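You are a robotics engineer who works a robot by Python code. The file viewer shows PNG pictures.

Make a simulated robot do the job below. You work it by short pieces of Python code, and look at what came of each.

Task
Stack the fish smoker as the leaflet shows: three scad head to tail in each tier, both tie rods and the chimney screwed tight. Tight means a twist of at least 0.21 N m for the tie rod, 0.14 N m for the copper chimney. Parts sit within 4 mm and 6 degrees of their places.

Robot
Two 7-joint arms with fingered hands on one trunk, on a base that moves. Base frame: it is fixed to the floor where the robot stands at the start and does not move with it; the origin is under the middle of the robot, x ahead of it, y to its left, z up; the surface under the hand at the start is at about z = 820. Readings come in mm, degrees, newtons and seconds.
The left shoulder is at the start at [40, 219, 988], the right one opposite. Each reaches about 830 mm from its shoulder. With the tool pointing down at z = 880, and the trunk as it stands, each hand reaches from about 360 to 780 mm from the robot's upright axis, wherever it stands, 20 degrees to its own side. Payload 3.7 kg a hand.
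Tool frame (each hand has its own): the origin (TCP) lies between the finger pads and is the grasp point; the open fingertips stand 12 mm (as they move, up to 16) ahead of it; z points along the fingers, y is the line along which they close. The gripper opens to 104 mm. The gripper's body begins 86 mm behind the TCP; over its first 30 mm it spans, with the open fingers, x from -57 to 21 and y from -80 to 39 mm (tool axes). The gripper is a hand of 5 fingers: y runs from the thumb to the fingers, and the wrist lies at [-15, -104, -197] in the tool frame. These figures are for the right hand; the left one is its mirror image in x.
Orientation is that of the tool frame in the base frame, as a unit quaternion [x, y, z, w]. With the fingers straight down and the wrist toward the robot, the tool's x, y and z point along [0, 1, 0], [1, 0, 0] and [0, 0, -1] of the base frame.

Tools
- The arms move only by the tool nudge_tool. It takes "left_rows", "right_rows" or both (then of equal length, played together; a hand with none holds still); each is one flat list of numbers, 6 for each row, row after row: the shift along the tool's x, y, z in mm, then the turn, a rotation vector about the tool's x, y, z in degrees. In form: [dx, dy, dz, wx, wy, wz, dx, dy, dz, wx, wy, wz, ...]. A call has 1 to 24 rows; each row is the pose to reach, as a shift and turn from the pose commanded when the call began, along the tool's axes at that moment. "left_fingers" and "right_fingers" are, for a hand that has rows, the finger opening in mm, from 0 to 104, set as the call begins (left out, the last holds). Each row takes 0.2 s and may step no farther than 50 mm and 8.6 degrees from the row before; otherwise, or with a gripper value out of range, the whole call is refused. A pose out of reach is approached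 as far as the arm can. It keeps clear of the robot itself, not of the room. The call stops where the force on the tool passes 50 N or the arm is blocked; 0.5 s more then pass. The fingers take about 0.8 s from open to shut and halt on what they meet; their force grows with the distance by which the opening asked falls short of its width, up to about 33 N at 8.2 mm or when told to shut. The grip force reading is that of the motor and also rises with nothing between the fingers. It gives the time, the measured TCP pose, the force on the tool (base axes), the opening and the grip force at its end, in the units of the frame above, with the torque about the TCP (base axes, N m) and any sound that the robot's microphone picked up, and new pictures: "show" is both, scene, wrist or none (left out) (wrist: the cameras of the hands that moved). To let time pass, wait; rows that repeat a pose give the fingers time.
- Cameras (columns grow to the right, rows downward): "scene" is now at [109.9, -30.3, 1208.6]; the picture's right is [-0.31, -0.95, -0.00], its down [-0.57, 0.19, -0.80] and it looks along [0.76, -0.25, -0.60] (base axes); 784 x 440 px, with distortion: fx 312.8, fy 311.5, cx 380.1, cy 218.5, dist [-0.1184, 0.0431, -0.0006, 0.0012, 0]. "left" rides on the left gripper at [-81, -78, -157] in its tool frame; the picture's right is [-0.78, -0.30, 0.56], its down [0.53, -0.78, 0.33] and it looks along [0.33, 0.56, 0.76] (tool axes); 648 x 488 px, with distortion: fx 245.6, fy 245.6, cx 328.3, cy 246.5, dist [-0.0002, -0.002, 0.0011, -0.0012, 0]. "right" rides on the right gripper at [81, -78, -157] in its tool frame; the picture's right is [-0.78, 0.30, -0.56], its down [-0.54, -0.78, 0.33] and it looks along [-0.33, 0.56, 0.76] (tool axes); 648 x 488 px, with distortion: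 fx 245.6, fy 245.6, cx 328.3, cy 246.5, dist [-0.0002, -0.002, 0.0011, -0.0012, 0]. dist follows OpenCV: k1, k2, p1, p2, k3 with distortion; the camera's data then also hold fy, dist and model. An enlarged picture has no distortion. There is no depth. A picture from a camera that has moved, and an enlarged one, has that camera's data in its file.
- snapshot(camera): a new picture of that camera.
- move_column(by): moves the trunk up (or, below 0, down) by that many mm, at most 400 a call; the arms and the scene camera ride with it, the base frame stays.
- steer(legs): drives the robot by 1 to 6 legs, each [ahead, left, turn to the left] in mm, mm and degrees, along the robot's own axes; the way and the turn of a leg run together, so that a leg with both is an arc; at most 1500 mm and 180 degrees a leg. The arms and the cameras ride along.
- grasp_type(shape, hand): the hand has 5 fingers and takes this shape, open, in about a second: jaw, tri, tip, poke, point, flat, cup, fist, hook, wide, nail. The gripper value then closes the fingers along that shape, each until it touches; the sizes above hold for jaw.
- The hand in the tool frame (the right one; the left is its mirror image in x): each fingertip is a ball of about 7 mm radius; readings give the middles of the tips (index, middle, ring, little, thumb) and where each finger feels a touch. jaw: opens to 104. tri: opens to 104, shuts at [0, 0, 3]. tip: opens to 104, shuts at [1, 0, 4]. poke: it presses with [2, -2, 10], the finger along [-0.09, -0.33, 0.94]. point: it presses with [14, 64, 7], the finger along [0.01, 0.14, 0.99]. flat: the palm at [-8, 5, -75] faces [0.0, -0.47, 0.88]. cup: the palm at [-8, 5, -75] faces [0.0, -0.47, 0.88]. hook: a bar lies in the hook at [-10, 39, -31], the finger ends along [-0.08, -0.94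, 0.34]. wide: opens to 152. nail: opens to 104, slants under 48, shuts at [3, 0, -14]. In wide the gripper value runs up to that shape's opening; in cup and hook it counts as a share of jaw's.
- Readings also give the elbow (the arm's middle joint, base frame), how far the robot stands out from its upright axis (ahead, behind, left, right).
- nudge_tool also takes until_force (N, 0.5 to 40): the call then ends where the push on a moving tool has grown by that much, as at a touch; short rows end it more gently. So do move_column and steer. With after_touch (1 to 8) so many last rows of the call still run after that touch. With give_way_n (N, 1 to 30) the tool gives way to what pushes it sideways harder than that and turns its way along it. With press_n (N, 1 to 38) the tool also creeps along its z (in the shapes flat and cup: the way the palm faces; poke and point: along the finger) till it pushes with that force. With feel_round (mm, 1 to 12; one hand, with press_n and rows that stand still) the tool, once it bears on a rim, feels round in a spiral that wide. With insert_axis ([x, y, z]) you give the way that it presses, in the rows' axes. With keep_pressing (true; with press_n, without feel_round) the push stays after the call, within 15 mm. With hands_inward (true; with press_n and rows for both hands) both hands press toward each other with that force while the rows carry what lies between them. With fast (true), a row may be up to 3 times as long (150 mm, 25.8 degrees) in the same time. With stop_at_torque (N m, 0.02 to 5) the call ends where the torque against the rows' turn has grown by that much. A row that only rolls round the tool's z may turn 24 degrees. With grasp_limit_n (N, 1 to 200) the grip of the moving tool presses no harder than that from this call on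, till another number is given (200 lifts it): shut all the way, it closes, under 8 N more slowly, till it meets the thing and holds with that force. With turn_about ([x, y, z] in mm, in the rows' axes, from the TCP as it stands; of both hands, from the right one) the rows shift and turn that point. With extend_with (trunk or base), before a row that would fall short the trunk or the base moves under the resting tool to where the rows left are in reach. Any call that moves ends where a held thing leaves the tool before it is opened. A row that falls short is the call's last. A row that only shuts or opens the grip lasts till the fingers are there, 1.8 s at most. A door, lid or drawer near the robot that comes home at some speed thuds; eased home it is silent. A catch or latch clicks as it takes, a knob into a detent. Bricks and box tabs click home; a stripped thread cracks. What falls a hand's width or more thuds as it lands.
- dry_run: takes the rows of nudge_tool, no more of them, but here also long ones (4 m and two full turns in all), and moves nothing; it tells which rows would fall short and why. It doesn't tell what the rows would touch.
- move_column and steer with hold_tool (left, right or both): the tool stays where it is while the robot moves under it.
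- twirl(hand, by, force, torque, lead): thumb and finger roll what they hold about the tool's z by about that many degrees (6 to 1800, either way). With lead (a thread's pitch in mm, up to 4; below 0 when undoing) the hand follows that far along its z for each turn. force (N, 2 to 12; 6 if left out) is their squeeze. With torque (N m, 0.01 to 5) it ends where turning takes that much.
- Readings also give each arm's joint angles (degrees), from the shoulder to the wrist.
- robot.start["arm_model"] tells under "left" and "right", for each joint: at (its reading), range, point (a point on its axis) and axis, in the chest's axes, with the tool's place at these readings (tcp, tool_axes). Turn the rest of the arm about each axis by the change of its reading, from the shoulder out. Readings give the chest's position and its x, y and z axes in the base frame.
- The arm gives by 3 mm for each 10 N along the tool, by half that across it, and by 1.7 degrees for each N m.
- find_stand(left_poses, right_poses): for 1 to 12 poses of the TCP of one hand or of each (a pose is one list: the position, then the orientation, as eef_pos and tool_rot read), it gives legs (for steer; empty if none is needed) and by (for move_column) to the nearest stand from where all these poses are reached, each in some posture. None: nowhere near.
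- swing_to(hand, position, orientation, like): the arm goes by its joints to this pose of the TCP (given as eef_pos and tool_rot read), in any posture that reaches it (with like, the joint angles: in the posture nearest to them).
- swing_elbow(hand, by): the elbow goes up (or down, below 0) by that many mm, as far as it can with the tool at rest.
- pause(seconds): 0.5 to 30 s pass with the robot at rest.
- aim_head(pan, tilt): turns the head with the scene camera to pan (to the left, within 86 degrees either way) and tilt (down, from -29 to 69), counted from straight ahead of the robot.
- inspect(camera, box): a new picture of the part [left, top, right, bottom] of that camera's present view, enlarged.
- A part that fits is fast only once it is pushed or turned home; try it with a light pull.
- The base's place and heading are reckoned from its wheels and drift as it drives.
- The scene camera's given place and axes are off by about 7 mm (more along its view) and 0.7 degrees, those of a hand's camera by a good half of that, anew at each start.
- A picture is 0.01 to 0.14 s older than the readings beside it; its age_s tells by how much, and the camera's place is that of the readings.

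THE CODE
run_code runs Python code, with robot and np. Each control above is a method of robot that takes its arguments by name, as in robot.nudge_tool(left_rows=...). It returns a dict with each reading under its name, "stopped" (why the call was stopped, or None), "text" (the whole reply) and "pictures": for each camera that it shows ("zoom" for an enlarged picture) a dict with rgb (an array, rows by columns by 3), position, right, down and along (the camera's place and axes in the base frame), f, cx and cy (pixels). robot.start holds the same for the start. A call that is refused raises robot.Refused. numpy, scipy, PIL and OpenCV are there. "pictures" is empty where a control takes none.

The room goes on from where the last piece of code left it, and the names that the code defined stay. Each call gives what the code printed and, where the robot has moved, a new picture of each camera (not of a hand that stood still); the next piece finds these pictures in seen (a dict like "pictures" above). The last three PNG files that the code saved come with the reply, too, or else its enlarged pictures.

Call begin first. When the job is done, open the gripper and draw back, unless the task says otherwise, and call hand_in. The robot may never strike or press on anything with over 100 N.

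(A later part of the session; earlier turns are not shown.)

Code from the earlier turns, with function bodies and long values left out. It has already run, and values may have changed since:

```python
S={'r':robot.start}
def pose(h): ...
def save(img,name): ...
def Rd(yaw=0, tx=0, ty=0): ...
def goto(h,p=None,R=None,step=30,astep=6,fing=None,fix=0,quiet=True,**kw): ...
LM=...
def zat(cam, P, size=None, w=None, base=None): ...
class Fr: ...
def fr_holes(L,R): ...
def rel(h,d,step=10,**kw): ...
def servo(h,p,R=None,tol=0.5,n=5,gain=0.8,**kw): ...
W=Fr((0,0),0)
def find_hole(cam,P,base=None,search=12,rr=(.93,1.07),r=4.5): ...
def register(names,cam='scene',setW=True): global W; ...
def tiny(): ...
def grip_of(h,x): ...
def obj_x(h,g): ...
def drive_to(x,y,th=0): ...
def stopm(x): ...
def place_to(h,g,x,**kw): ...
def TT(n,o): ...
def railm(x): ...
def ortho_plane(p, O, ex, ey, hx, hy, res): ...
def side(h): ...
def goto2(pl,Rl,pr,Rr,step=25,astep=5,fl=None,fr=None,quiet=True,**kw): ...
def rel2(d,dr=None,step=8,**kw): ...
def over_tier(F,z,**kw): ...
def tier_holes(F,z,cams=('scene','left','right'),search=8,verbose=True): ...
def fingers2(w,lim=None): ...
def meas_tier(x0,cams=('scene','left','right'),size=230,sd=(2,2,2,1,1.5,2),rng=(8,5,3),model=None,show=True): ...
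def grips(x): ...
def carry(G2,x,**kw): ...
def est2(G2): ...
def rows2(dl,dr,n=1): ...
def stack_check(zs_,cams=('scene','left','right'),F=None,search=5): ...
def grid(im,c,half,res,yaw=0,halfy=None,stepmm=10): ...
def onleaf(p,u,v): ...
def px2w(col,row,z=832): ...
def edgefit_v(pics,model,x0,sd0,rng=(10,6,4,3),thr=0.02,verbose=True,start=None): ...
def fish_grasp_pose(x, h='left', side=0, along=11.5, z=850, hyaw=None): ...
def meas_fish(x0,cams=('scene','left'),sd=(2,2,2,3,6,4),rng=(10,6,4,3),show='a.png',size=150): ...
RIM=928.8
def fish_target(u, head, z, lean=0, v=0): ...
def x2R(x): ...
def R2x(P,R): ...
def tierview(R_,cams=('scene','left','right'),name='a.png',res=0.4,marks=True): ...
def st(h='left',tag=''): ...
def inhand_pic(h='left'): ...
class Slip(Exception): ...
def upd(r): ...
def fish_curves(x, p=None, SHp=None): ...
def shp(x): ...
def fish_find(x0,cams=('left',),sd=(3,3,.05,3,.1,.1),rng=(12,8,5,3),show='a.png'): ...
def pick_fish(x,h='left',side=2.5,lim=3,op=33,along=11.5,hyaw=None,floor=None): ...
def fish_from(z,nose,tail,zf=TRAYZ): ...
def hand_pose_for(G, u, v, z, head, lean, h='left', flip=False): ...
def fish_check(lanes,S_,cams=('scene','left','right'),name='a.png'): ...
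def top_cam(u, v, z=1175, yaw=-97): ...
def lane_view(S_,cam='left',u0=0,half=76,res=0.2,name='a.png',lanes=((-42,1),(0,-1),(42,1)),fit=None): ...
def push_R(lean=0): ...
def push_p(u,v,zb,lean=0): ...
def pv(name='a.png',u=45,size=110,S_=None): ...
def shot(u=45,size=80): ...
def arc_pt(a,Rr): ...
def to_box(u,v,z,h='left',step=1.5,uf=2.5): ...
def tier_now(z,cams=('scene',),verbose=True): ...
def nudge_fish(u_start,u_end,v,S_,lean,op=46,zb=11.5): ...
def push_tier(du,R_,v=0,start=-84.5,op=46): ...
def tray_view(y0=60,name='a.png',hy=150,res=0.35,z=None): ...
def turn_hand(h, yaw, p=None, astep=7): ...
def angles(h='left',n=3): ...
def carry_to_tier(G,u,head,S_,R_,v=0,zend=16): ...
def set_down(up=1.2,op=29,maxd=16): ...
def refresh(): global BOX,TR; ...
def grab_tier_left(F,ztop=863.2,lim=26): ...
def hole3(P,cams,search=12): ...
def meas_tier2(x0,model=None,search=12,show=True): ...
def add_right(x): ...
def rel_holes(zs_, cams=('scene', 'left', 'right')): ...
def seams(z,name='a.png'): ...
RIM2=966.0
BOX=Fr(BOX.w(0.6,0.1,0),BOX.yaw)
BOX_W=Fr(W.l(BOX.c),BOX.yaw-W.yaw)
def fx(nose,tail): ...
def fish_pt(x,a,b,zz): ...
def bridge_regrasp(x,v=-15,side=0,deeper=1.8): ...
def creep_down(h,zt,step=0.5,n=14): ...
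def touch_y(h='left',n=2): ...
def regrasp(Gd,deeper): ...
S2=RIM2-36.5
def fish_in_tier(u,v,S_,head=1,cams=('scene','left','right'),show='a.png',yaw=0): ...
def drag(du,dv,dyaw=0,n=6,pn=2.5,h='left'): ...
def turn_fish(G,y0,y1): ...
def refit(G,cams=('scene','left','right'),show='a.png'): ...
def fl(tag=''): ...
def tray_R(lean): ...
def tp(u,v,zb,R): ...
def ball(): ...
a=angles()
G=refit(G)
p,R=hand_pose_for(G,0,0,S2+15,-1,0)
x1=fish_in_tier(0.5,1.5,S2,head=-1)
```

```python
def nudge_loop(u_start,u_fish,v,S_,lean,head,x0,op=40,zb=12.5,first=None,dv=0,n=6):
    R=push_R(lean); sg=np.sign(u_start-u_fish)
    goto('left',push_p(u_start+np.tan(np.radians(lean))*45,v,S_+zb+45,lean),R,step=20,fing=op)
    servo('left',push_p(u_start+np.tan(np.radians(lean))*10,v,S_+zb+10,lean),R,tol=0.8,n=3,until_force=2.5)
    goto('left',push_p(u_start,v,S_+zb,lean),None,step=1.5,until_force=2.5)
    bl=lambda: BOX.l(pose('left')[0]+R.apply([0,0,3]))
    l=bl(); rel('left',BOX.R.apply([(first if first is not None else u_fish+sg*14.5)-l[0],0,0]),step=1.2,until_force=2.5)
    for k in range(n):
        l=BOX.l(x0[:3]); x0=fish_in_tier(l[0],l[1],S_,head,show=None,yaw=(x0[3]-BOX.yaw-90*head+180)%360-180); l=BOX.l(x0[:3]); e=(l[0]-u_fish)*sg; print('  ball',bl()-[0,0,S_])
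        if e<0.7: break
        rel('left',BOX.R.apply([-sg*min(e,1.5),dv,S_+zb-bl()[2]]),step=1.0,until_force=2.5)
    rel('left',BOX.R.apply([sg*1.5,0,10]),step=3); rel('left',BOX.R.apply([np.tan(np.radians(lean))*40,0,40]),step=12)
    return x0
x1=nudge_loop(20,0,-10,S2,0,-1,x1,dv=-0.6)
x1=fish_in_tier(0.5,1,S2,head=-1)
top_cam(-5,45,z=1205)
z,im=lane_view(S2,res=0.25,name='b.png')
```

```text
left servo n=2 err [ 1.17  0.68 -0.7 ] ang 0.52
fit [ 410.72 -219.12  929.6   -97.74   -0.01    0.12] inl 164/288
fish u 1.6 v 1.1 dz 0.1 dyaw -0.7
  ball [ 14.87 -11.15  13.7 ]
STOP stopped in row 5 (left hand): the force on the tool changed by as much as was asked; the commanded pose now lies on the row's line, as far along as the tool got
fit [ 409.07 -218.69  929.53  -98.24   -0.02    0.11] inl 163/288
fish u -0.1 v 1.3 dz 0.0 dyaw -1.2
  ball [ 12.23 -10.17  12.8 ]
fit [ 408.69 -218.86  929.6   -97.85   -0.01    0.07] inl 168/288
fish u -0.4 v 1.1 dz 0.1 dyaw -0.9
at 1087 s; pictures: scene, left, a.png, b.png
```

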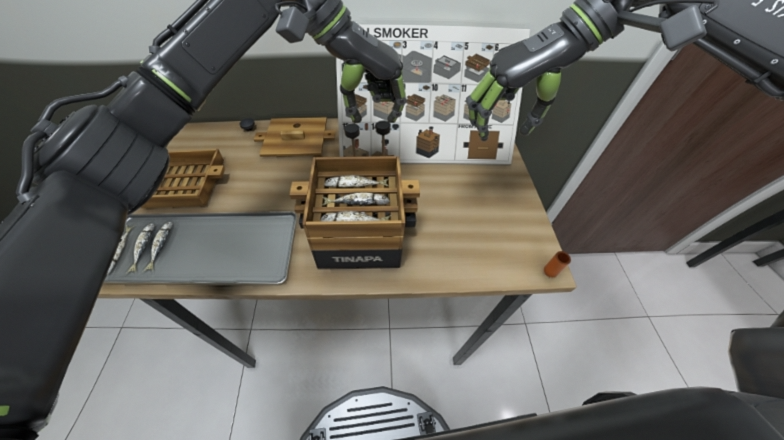

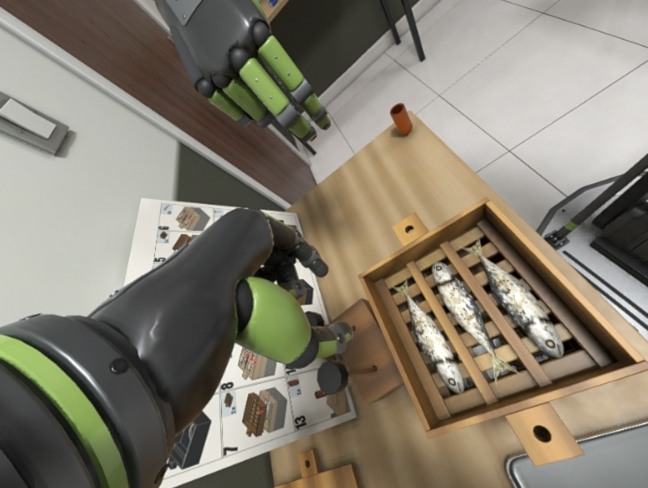

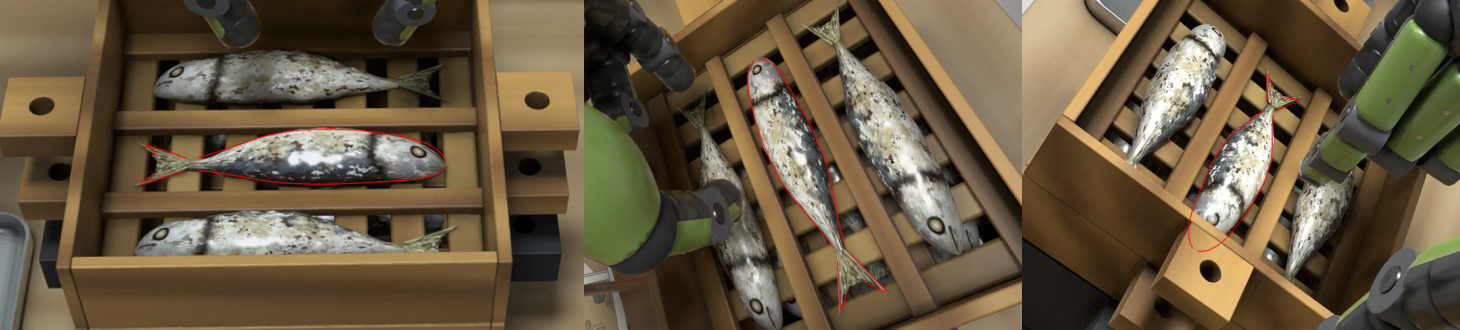

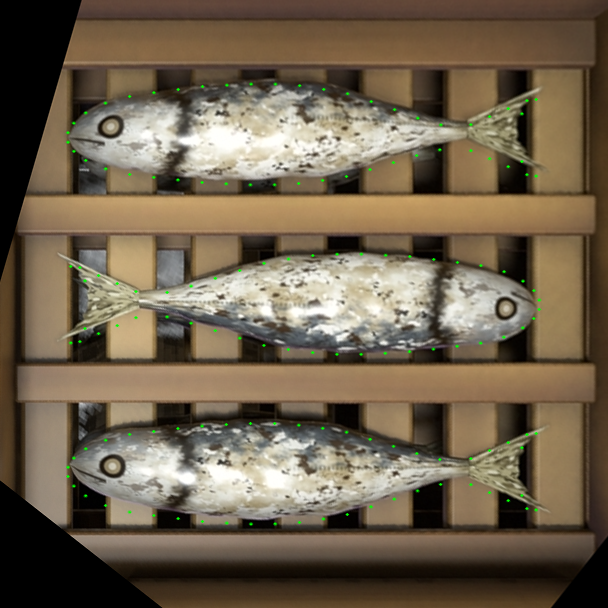

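```python
def drag_fish(x0,S_,head,u_t,v_t,op=20,n=4):
    R=push_R(0); l=BOX.l(x0[:3]); vv=l[1]+head*10
    goto('left',BOX.w(l[0],vv,S_+70),R,fing=op)
    servo('left',BOX.w(l[0],vv,S_+30),R,tol=0.6,n=4,until_force=2.5)
    rel('left',[0,0,-9],step=1.2,until_force=1.8); upd(robot.pause(seconds=0.5)); st('left','down'); print(BOX.l(pose('left')[0])-[0,0,S_])
    for k in range(n):
        l=BOX.l(x0[:3]); x0=fish_in_tier(l[0],l[1],S_,head,show=None,yaw=(x0[3]-BOX.yaw-90*head+180)%360-180); l=BOX.l(x0[:3])
        e=v_t-l[1]
        if abs(e)<0.6: break
        r=rel('left',BOX.R.apply([np.clip(u_t-l[0],-.5,.5),np.clip(e,-2,2),-0.3 if S['r']['left_wrist_force'][2]<1.5 else 0]),step=0.8); st(); print(BOX.l(pose('left')[0])-[0,0,S_])
    rel('left',[0,0,10],step=2.5); rel('left',[0,0,35],step=12)
    return x0
x1=drag_fish(x1,S2,-1,0,-0.6)
x1=fish_in_tier(0,0,S2,head=-1)
top_cam(-5,45,z=1205)
z,im=lane_view(S2,res=0.25,name='b.png')
```

```text
left at [ 408.1 -224.9 1002.1] err [0.62 3.89 2.6 ] ang 0.26 q [76.9, 19.6, -61.9, 88.3, 96.0, -81.0, -31.8] F [-0.4, 0.3, -0.4]
left at [ 406.1 -231.9  959.4] err [-1.38 -3.11 -0.1 ] ang 0.42 q [72.8, 19.3, -64.0, 88.8, 92.5, -77.9, -33.0] F [0.6, -0.3, -0.4]
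left servo n=3 err [0.32 0.29 0.1 ] ang 0.43
STOP stopped in row 9 (left hand): the force on the tool changed by as much as was asked; the commanded pose now lies on the row's line, as far along as the tool got
down t=1096.5 p [405.2, -227.8, 952.8] w 17.7 gf 0.1 F [-0.31, 0.13, 0.7] tips [[-0.2, 17.0, 3.7], [7.7, -3.7, -48.4], [-0.2, -17.7, 2.9]] touch [[1.4, 19.0, 12.2], None, None] 
[-2.82 -8.19 23.3 ]
fit [ 408.8  -218.71  929.58  -97.26   -0.03    0.04] inl 152/288
fish u -0.4 v 1.3 dz 0.1 dyaw -0.3
left at [ 408.  -231.6  954.9] err [ 2.67 -1.9   2.4 ] ang 0.00 q [72.1, 19.7, -64.0, 89.3, 91.7, -77.4, -33.0] F [-0.3, -0.4, -1.0]
 t=1097.9 p [408.0, -231.6, 954.9] w 17.8 gf 0.0 F [-0.3, -0.4, -1.0] tips [[-0.2, 17.0, 3.7], [7.7, -3.7, -48.4], [-0.2, -17.7, 2.9]] touch None 
[  0.42 -11.62  25.4 ]
fit [ 408.7  -218.41  929.63  -97.06   -0.03    0.04] inl 121/288
fish u -0.5 v 1.6 dz 0.1 dyaw -0.1
 t=1099.0 p [408.4, -231.6, 954.0] w 17.8 gf 0.0 F [-0.7, 1.2, 1.5] tips [[-0.2, 17.0, 3.7], [7.7, -3.7, -48.4], [-0.2, -17.7, 2.9]] touch [[-1.3, 19.6, 12.4], None, None] 
[  0.82 -11.57  24.5 ]
fit [ 409.14 -218.23  929.54  -96.59   -0.02   -0.01] inl 150/288
fish u -0.1 v 1.8 dz 0.0 dyaw 0.4
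 t=1100.1 p [407.0, -233.5, 953.9] w 18.1 gf 0.1 F [-0.7, -0.7, -0.4] tips [[-0.2, 17.0, 3.7], [7.7, -3.7, -48.4], [-0.2, -17.7, 2.9]] touch None 
[ -0.34 -13.63  24.4 ]
fit [ 408.91 -218.93  929.63  -96.55   -0.01    0.08] inl 137/288
fish u -0.2 v 1.1 dz 0.1 dyaw 0.4
 t=1101.6 p [406.8, -236.5, 952.8] w 21.0 gf 0.0 F [1.5, -0.2, -0.8] tips [[-0.2, 17.0, 3.7], [7.7, -3.7, -48.4], [-0.2, -17.7, 2.9]] touch None 
[ -0.17 -16.63  23.3 ]
left at [ 407.4 -236.9  999.2] err [ 1.4 -2.   2.1] ang 0.00 q [76.5, 17.8, -61.7, 88.0, 94.0, -81.1, -30.4] F [0.1, -1.1, 0.1]
fit [ 409.62 -219.12  929.48  -96.79    0.     -0.01] inl 145/288
fish u 0.5 v 1.0 dz -0.0 dyaw 0.2
at 1107 s; pictures: scene, left, a.png, b.png
```

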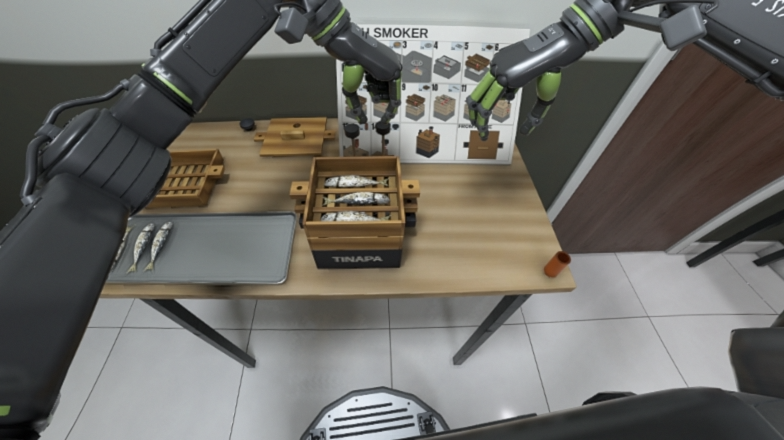

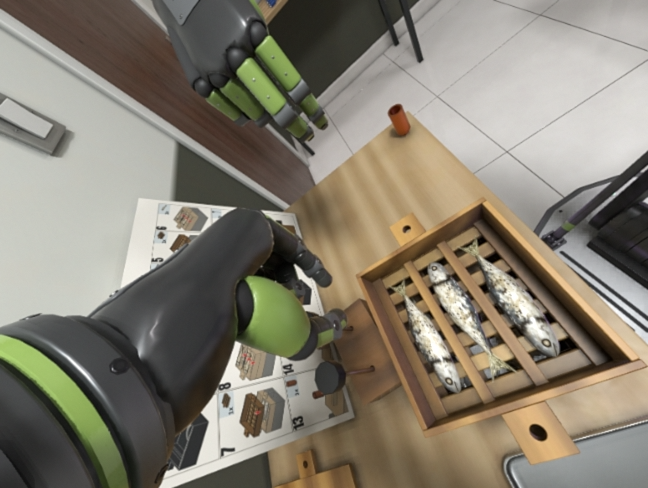

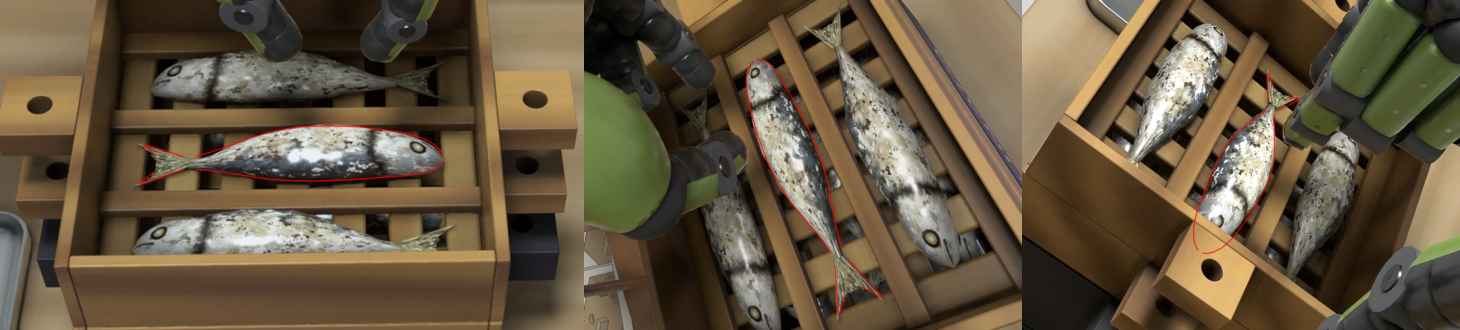

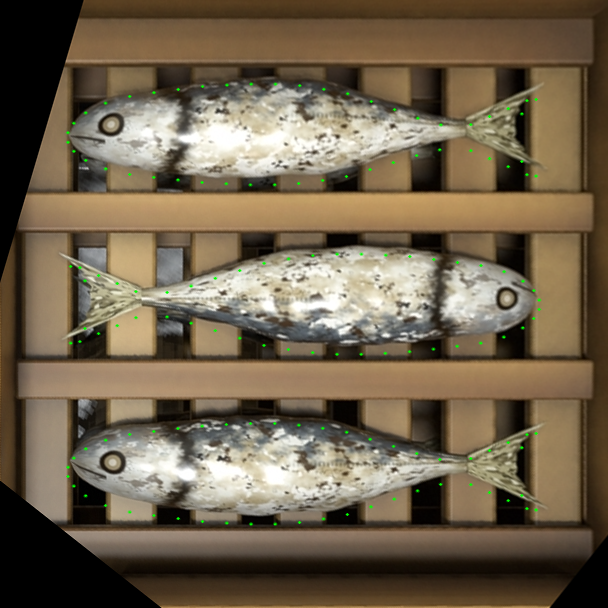

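```python
upd(robot.grasp_type(shape='tri',hand='left'))
goto2([400,40,1080],Rd(-97),[290,-470,1100],Rd(83),fl=46)
drive_to(100,-40)
upd(robot.aim_head(pan=0,tilt=48))
register(['t1L','t1R','lidL','lidR']); refresh(); tiny()
print(S['r']['chest position'])
```

```text
base [91.9, -45.2, -0.2] None
scene Fr(-3.20,2.42,yaw 0.00) {'t1L': [0.0, 0.0], 't1R': [-0.0, -0.1], 'lidL': [0.0, 0.0], 'lidR': [-0.0, 0.1]}
BOX Fr(405.15,-222.12,yaw -6.95)
[93.6, -42.8, 1147.7]
at 1115 s; pictures: scene, right, left
```

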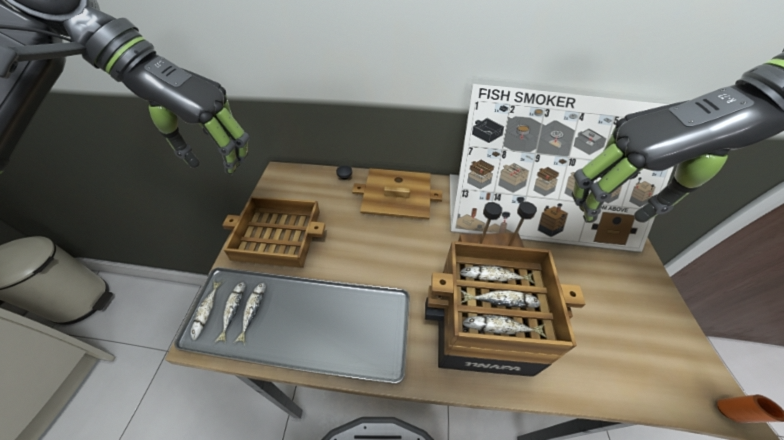

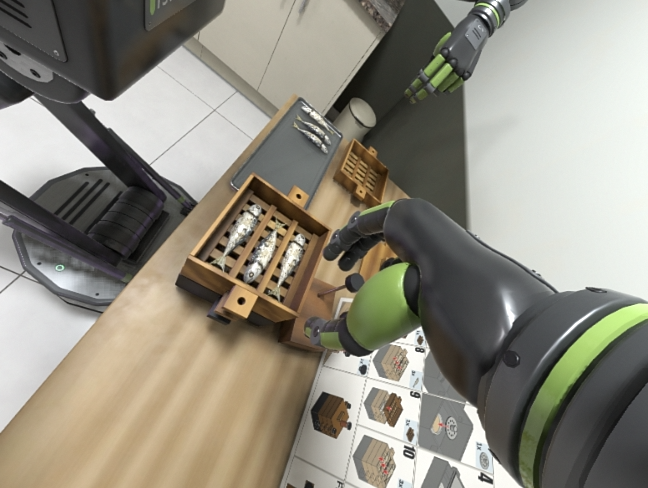

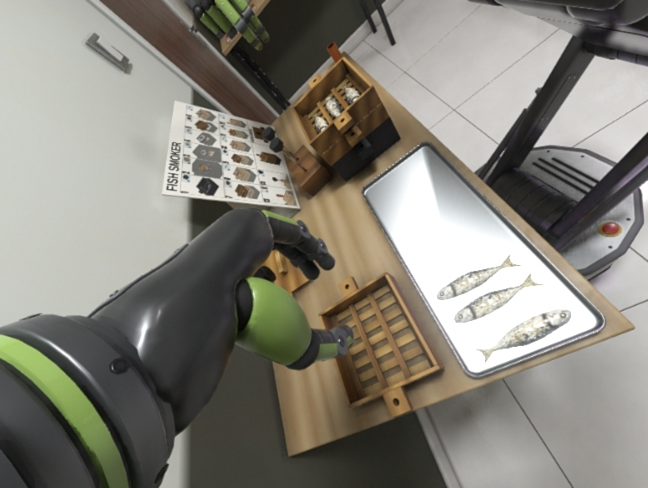

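```python
F=fr_holes(W.w(LM['t1L']),W.w(LM['t1R'])); print(F)
goto('left',F.w(0,89.5,863.5+75),Rd(F.yaw-90),fing=46); upd(robot.pause(seconds=0.5))
for n in ('t1L','t1R'):
    for c in ('scene','left'):
        X,s,v,ob=find_hole(c,W.w(LM[n])); print(n,c,X-W.w(LM[n]),s)
grab_tier_left(F,ztop=863.2)
z=zat('scene',F.w(0,89.5,875),120); z2=zat('left',F.w(0,89.5,865),120); save(np.hstack([z['rgb'][:436],z2['rgb'][:436]]),'a.png')
```

```text
Fr(608.74,174.65,yaw -5.84)
t1L scene [-0.02 -0.13  0.  ] 0.9972960948944092
t1L left [-2.16  0.26  0.  ] 0.9952467679977417
t1R scene [-0.09 -0.22  0.  ] 0.9976463317871094
t1R left [-1.84  0.8   0.  ] 0.9971199035644531
left servo n=2 err [ 0.75 -0.49  1.1 ] ang 0.50
left at [619.6 264.7 858.1] err [ 1.75  1.01 -2.6 ] ang 0.28 q [63.0, 44.4, -53.6, 58.4, 102.1, -91.8, -86.5] F [-0.2, 0.3, 0.2]
left servo n=2 err [-0.15 -0.89 -0.7 ] ang 0.26
closed t=1127.1 p [618.0, 263.1, 859.8] w 26.4 gf 26.0 F [-0.01, -0.03, -0.04] tips [[-9.2, 21.5, 4.4], [9.2, 20.9, 3.8], [-0.4, -22.3, 2.6]] touch [[-9.0, 17.2, 3.7], [8.5, 17.5, 4.2], [0.3, -16.3, 3.0]]
at 1127 s; pictures: scene, left, a.png
```

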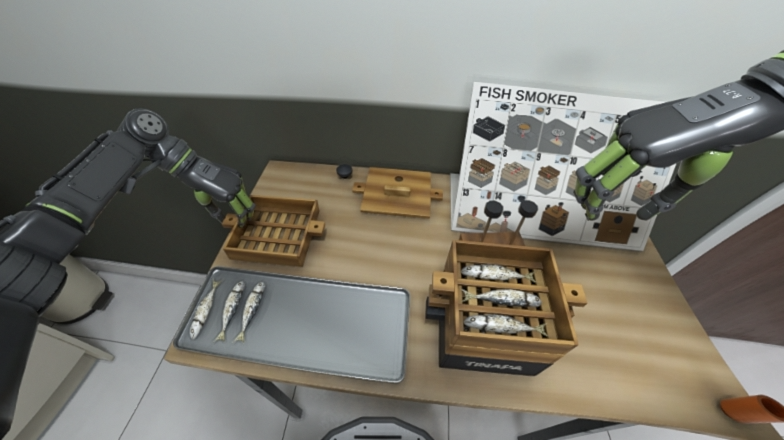

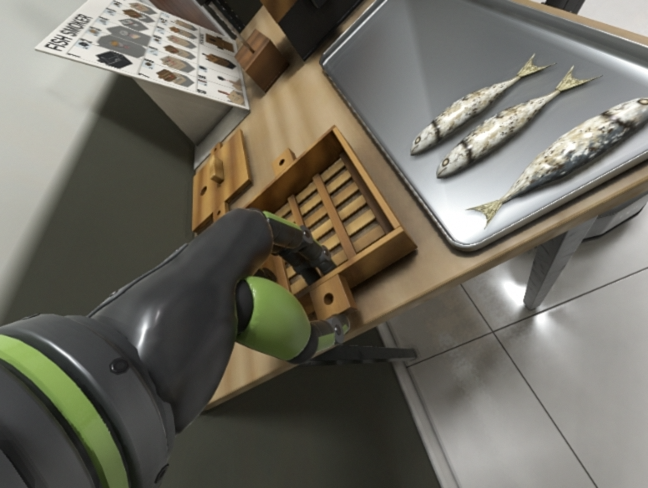

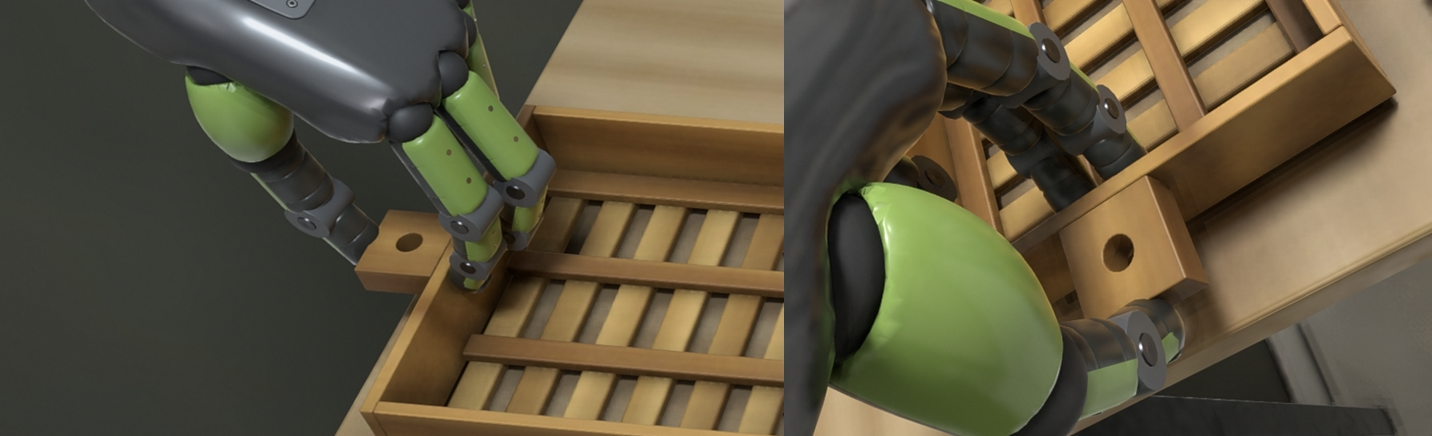

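```python
GT=grip_of('left',np.array([*F.c[:2],863.5,F.yaw,0,0]))
rel('left',[0,0,14],step=3); st()
rel('left',[0,0,50],step=8); st()
x0=obj_x('left',GT); x0[4]+=2
x,zs=meas_tier(x0,cams=('scene','left'),sd=(2,2,3,1.5,2,2),rng=(10,6,3)); print(x)
```

```text
left at [617.1 265.3 875.9] err [-0.9  2.2  2.1] ang 0.11 q [63.9, 45.1, -52.9, 60.1, 102.4, -93.2, -85.2] F [-0.3, -0.2, -1.8]
 t=1129.0 p [617.1, 265.3, 875.9] w 23.8 gf 25.7 F [-0.3, -0.2, -1.8] tips [[-9.2, 21.5, 4.4], [9.2, 20.9, 3.8], [-0.9, -22.1, 3.0]] touch [[-9.2, 16.6, 4.3], [9.6, 16.4, 4.5], [-0.2, -16.3, 3.5]] 
 t=1131.1 p [619.0, 263.8, 926.4] w 23.8 gf 25.7 F [-0.6, -0.3, -2.3] tips [[-9.2, 21.5, 4.4], [9.2, 20.9, 3.8], [-0.9, -22.1, 3.0]] touch [[-9.3, 16.9, 4.0], [8.5, 16.9, 3.7], [-1.3, -17.1, 3.4]] 
fit [610.97 175.72 926.23  -7.21   2.84   0.95] inl 109/464
 in box [156.16 419.83 926.23] dyaw -0.26 tilt [2.84 0.95]
[610.97 175.72 926.23  -7.21   2.84   0.95]
at 1131 s; pictures: scene, left, a.png
```

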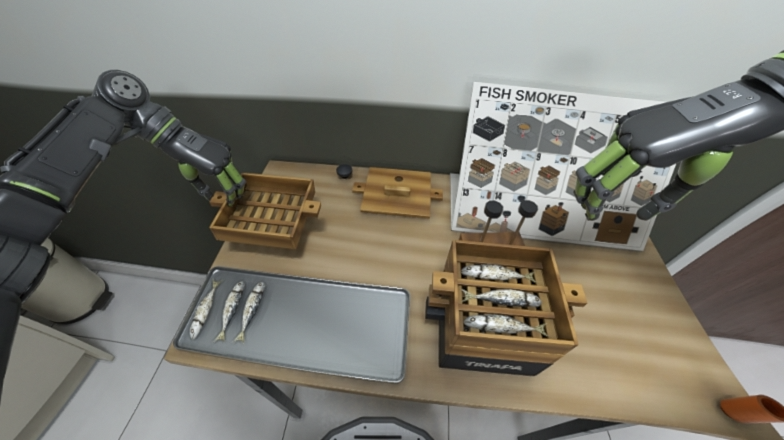

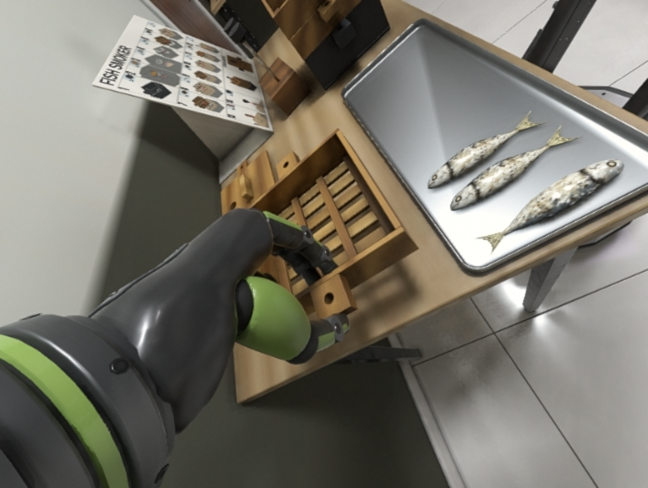

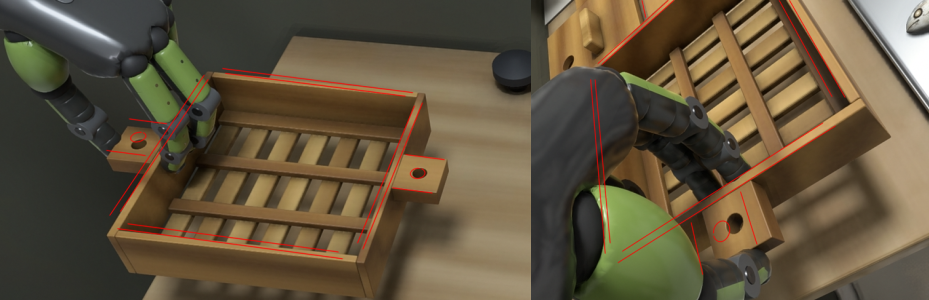

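```python
x,zs=meas_tier2(obj_x('left',GT)); print(x)
```

```text
holes [151.49 509.92 928.22] [0.93, 0.93] [148.18 323.35 930.08] None
fit [605.65 174.18 928.53  -7.88  -0.19   0.56] inl 192/696
 in box [151.07 417.65 928.53] dyaw -0.92 tilt [-0.19  0.56]
[605.65 174.18 928.53  -7.88  -0.19   0.56]
at 1131 s; pictures: a.png
```

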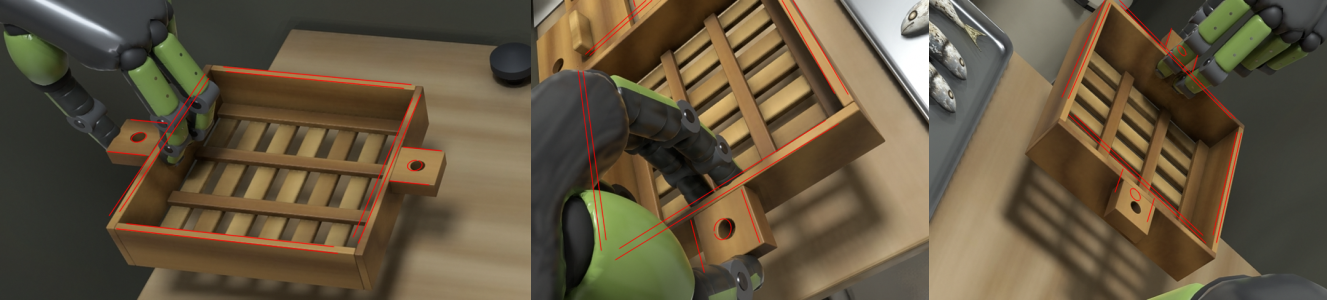

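```python
x0=obj_x('left',GT); x0[2]-=3; x0[4]=2.5
x,zs=meas_tier2(x0,search=18); print(x)
GT=grip_of('left',x)
place_to('left',GT,[600,170,1000,-7,x[4],x[5]],step=12); st()
place_to('left',GT,[530,140,1050,-7,0,0],step=15); st()
drive_to(-45,-199)
upd(robot.aim_head(pan=-8,tilt=50)); st()
```

```text
holes [151.45 509.91 928.19] [0.88, 0.88] [155.89 326.35 921.29] [0.53, 1.45, 1.54]
fit [609.67 174.77 924.29  -5.77   2.13  -0.19] inl 304/696
 in box [154.99 418.72 924.29] dyaw 1.18 tilt [ 2.13 -0.19]
[609.67 174.77 924.29  -5.77   2.13  -0.19]
left at [ 609.2  260.5 1000.6] err [-2.03  1.69 -1.51] ang 0.23 q [75.3, 46.0, -50.1, 63.9, 105.2, -104.5, -75.0] F [0.2, -0.6, -0.7]
 t=1133.1 p [609.2, 260.5, 1000.6] w 23.8 gf 26.5 F [0.2, -0.6, -0.7] tips [[-9.2, 21.5, 4.4], [9.2, 20.9, 3.8], [-0.9, -22.1, 3.0]] touch [[-9.0, 17.5, 4.6], [8.6, 17.1, 4.6], [-0.8, -17.6, 2.8]] 
 t=1135.1 p [542.7, 228.1, 1048.5] w 23.6 gf 25.7 F [-1.0, -0.1, -1.3] tips [[-9.2, 21.5, 4.4], [9.2, 20.9, 3.8], [0.4, -21.7, 3.8]] touch [[-9.3, 17.3, 3.3], [9.6, 16.2, 3.2], [-0.2, -17.4, 3.2]] 
base [-43.2, -188.3, 0.0] None
 t=1138.4 p [406.0, 81.5, 1049.3] w 23.5 gf 26.1 F [-0.3, -0.3, -1.5] tips [[-9.2, 21.5, 4.4], [9.2, 20.9, 3.8], [0.4, -21.7, 3.8]] touch [[-9.6, 17.3, 4.1], [8.8, 16.9, 3.6], [-0.3, -16.7, 2.5]]
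at 1138 s; pictures: scene, right, left, a.png
```

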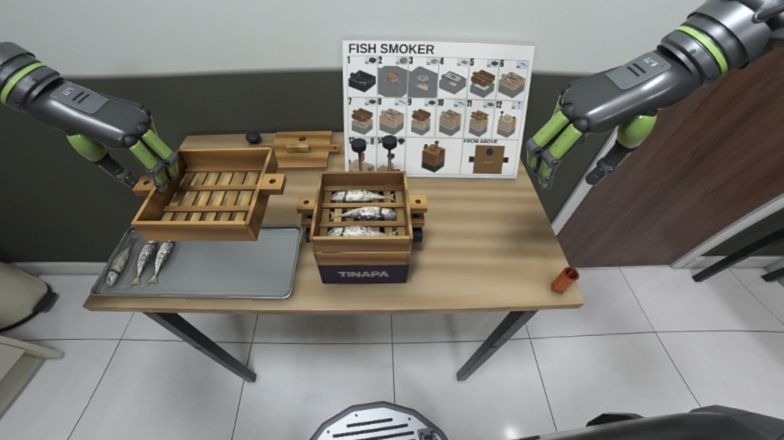

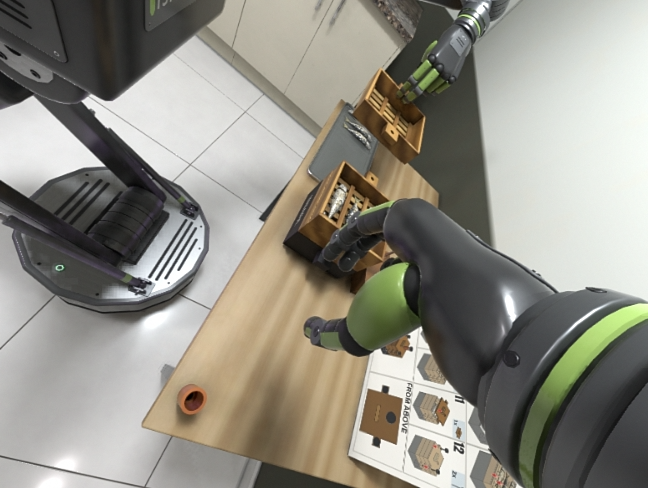

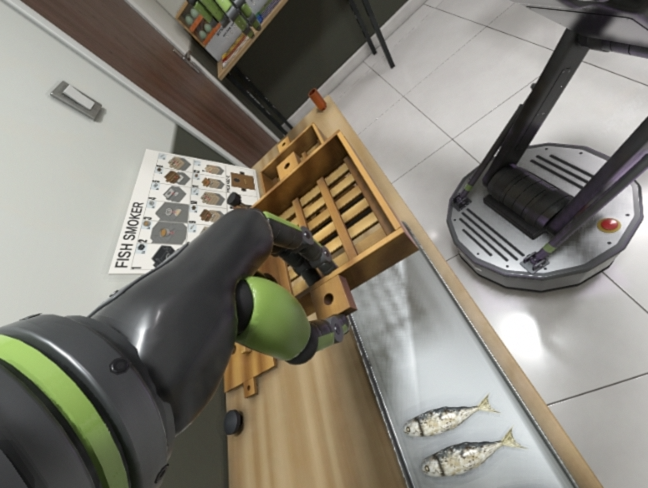

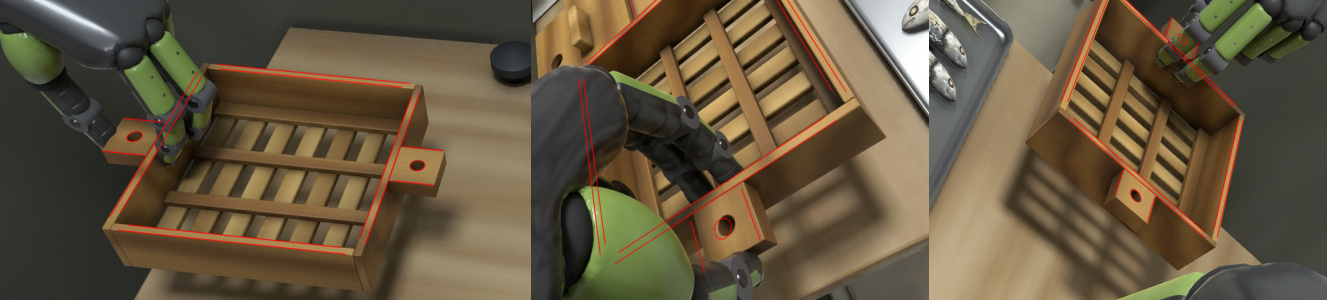

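```python
LM['s2L']=BOX_W.w(0.55,91.3,966.0); LM['s2R']=BOX_W.w(-0.1,-91.8,966.0)
W=Fr((0.8,4.8),0)
register(['s2L','s2R','lidR'],setW=False)
register(['s2L','s2R']); refresh()
rel_holes([RIM2,RIM,891.5],cams=('scene',))
RIM3=RIM2+37.2
place_to('left',GT,[*BOX.w(0,0,RIM3+32),BOX.yaw,0,0],step=12); st()
goto('right',BOX.w(0,-150,RIM3+110),Rd(83),fing=48)
x,zs=meas_tier2(obj_x('left',GT),search=14); print(x)
```

```text
scene Fr(-0.28,4.56,yaw -0.01) {'s2L': [-0.4, 0.2], 's2R': [0.1, -0.1], 'lidR': [0.3, -0.1]}
scene Fr(-1.11,3.40,yaw 0.16) {'s2L': [0.0, 0.1], 's2R': [-0.0, -0.1]}
BOX Fr(407.87,-220.00,yaw -6.79)
scene L ['966:(0.5,-0.4) s1.00', '929:(0.1,-0.1) s0.98', '892:-']
scene R ['966:(-0.1,0.0) s1.00', '929:(-0.8,0.1) s0.99', '892:(-0.7,-0.8) s0.87']
 t=1143.2 p [419.3, -130.8, 1032.8] w 23.7 gf 26.1 F [-0.2, 1.1, -0.8] tips [[-9.3, 19.7, 4.1], [8.5, 19.5, 4.2], [0.4, -21.7, 3.8]] touch [[-8.8, 15.9, 4.1], [8.5, 16.3, 4.2], [0.6, -18.4, 3.0]] 
right at [ 388.8 -368.7 1110.4] err [-1.34  0.24 -2.8 ] ang 0.26 q [105.0, 55.7, -80.3, 99.5, -56.3, 79.5, 145.6] F [-0.4, 0.9, -1.3]
holes [  -2.47   94.28 1036.48] [0.3, 0.3] [   2.06  -88.94 1035.43] [0.06, 0.4, 0.43]
fit [ 408.36 -217.29 1035.75   -5.34    0.27    0.13] inl 354/696
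 in box [   0.16    2.75 1035.75] dyaw 1.45 tilt [0.27 0.13]
[ 408.36 -217.29 1035.75   -5.34    0.27    0.13]
at 1145 s; pictures: scene, right, left, a.png
```

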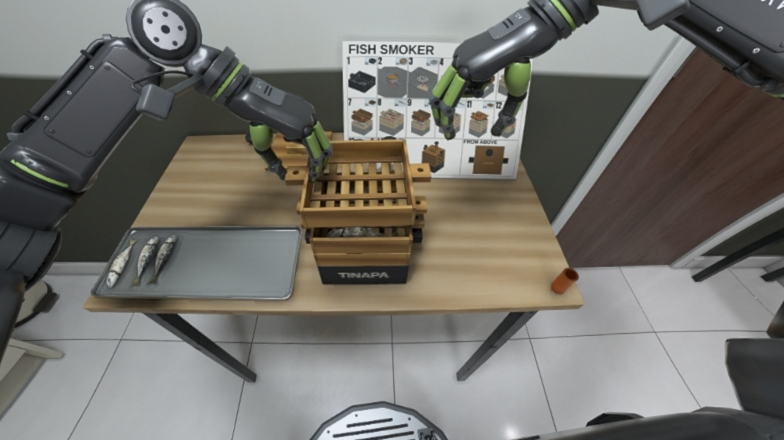

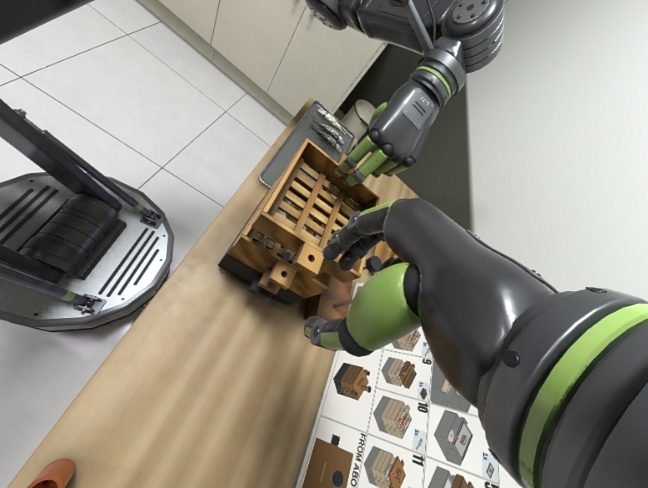

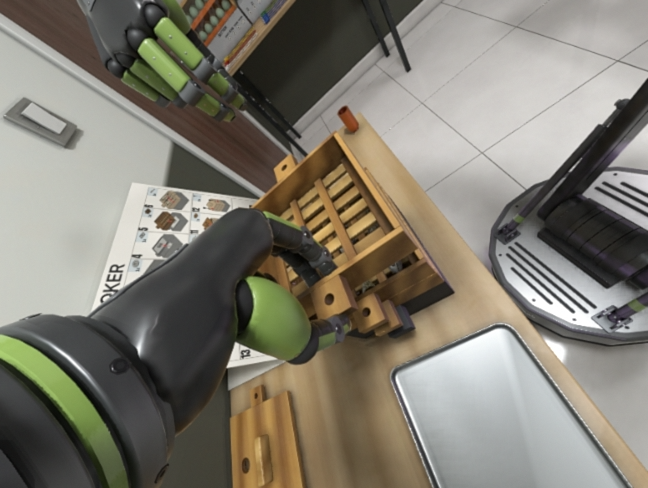

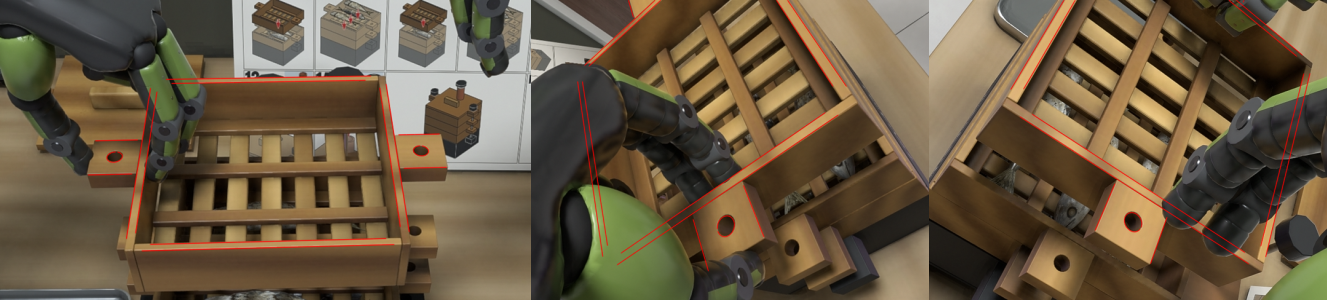

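```python
add_right(x)
x,zs=meas_tier2(x,search=8,show=False); G2=grips(x)
carry(G2,[*BOX.w(0,0,RIM3+16),BOX.yaw,0,0],step=4)
x,zs=meas_tier2(est2(G2),search=8); G2=grips(x)
rel_holes([x[2],RIM2,RIM])
```

```text
right servo n=1 err [-0.03  0.7  -0.01] ang 0.17
right servo n=2 err [ 1.37  0.6  -0.91] ang 0.55
closed t=1155.0 p [401.6, -305.9, 1031.7] w 29.0 gf 15.4 F [-0.06, 0.43, 0.21] tips [[8.7, 21.2, 4.0], [-9.7, 20.4, 3.1], [0.2, -21.8, 3.0]] touch [[8.8, 16.8, 4.2], [-8.7, 16.5, 3.5], [0.4, -17.4, 2.9]] 
 t=1155.9 p [419.0, -129.3, 1034.5] w 26.1 gf 16.4 F [-0.59, -1.27, -1.4] tips [[-7.8, 20.2, 3.9], [8.5, 19.5, 4.2], [-0.9, -23.3, 3.4]] touch [[-8.2, 15.9, 4.1], [9.5, 15.8, 4.6], [-1.1, -17.9, 3.1]] 
holes [  -2.09   94.31 1036.48] [0.29, 0.29] [   0.73  -88.55 1036.36] [0.8, 0.8]
fit [ 407.48 -217.06 1036.18   -6.02    0.11   -0.25] inl 260/696
 in box [  -0.74    2.86 1036.18] dyaw 0.77 tilt [ 0.11 -0.25]
holes [   0.69   91.67 1020.01] [0.25, 0.25] [  -0.9   -91.53 1020.52] [0.37, 0.37]
fit [ 407.89 -219.87 1020.05   -7.21   -0.04   -0.68] inl 306/696
 in box [   0.01    0.13 1020.05] dyaw -0.41 tilt [-0.04 -0.68]
scene L ['1020:(0.9,-0.3) s1.00', '966:-', '929:-']
scene R ['1020:(-0.9,0.0) s1.00', '966:(0.2,0.1) s0.99', '929:-']
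left L ['1020:(0.5,0.0) s1.00', '966:(0.7,0.5) s0.96', '929:-']
right R ['1020:(-0.3,0.9) s0.99', '966:(0.6,1.1) s0.87', '929:-']
at 1158 s; pictures: scene, right, left, a.png
```

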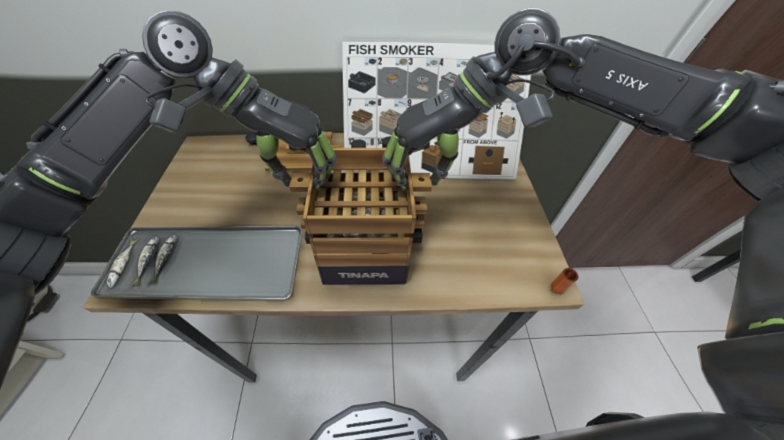

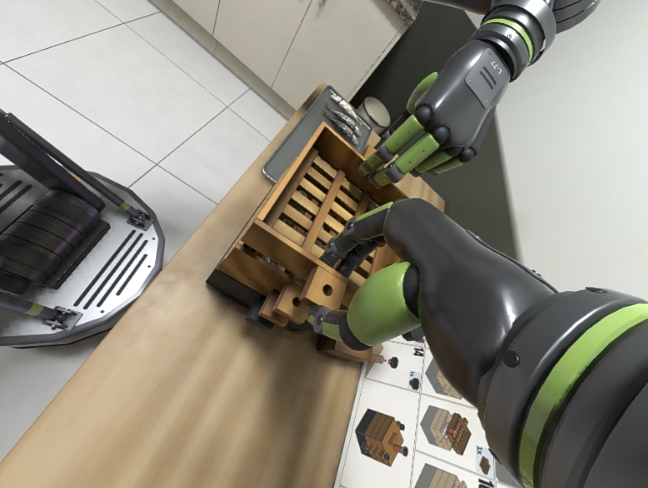

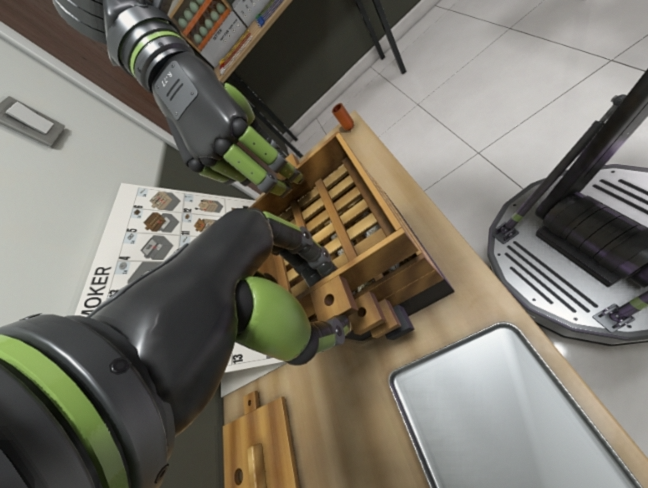

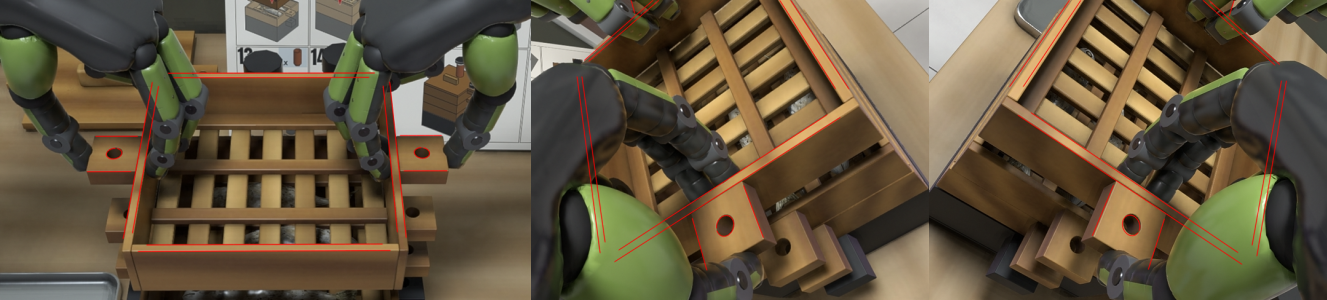

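```python
carry(G2,[*BOX.w(0.1,0,RIM3+8),BOX.yaw-0.1,0,0],step=2.5,until_force=4)
x,zs=meas_tier2(est2(G2),search=6,show=False); G2=grips(x)
rel_holes([x[2],RIM2]); tiny()
```

```text
holes [   0.64   91.66 1011.79] [0.25, 0.25] [   1.18  -91.57 1010.3 ] [0.36, 0.36]
fit [ 409.05 -220.07 1010.88   -6.66    0.43   -0.26] inl 256/696
 in box [   1.18    0.07 1010.88] dyaw 0.13 tilt [ 0.43 -0.26]
scene L ['1011:(1.1,0.2) s1.00', '966:(0.8,0.3) s0.64']
scene R ['1011:(0.0,0.3) s1.00', '966:(0.2,0.1) s0.99']
left L ['1011:(1.4,-0.8) s0.99', '966:(1.8,-0.5) s0.59']
right R ['1011:(1.2,0.2) s0.99', '966:(1.2,-0.3) s0.60']
at 1159 s; pictures: scene, right, left
```

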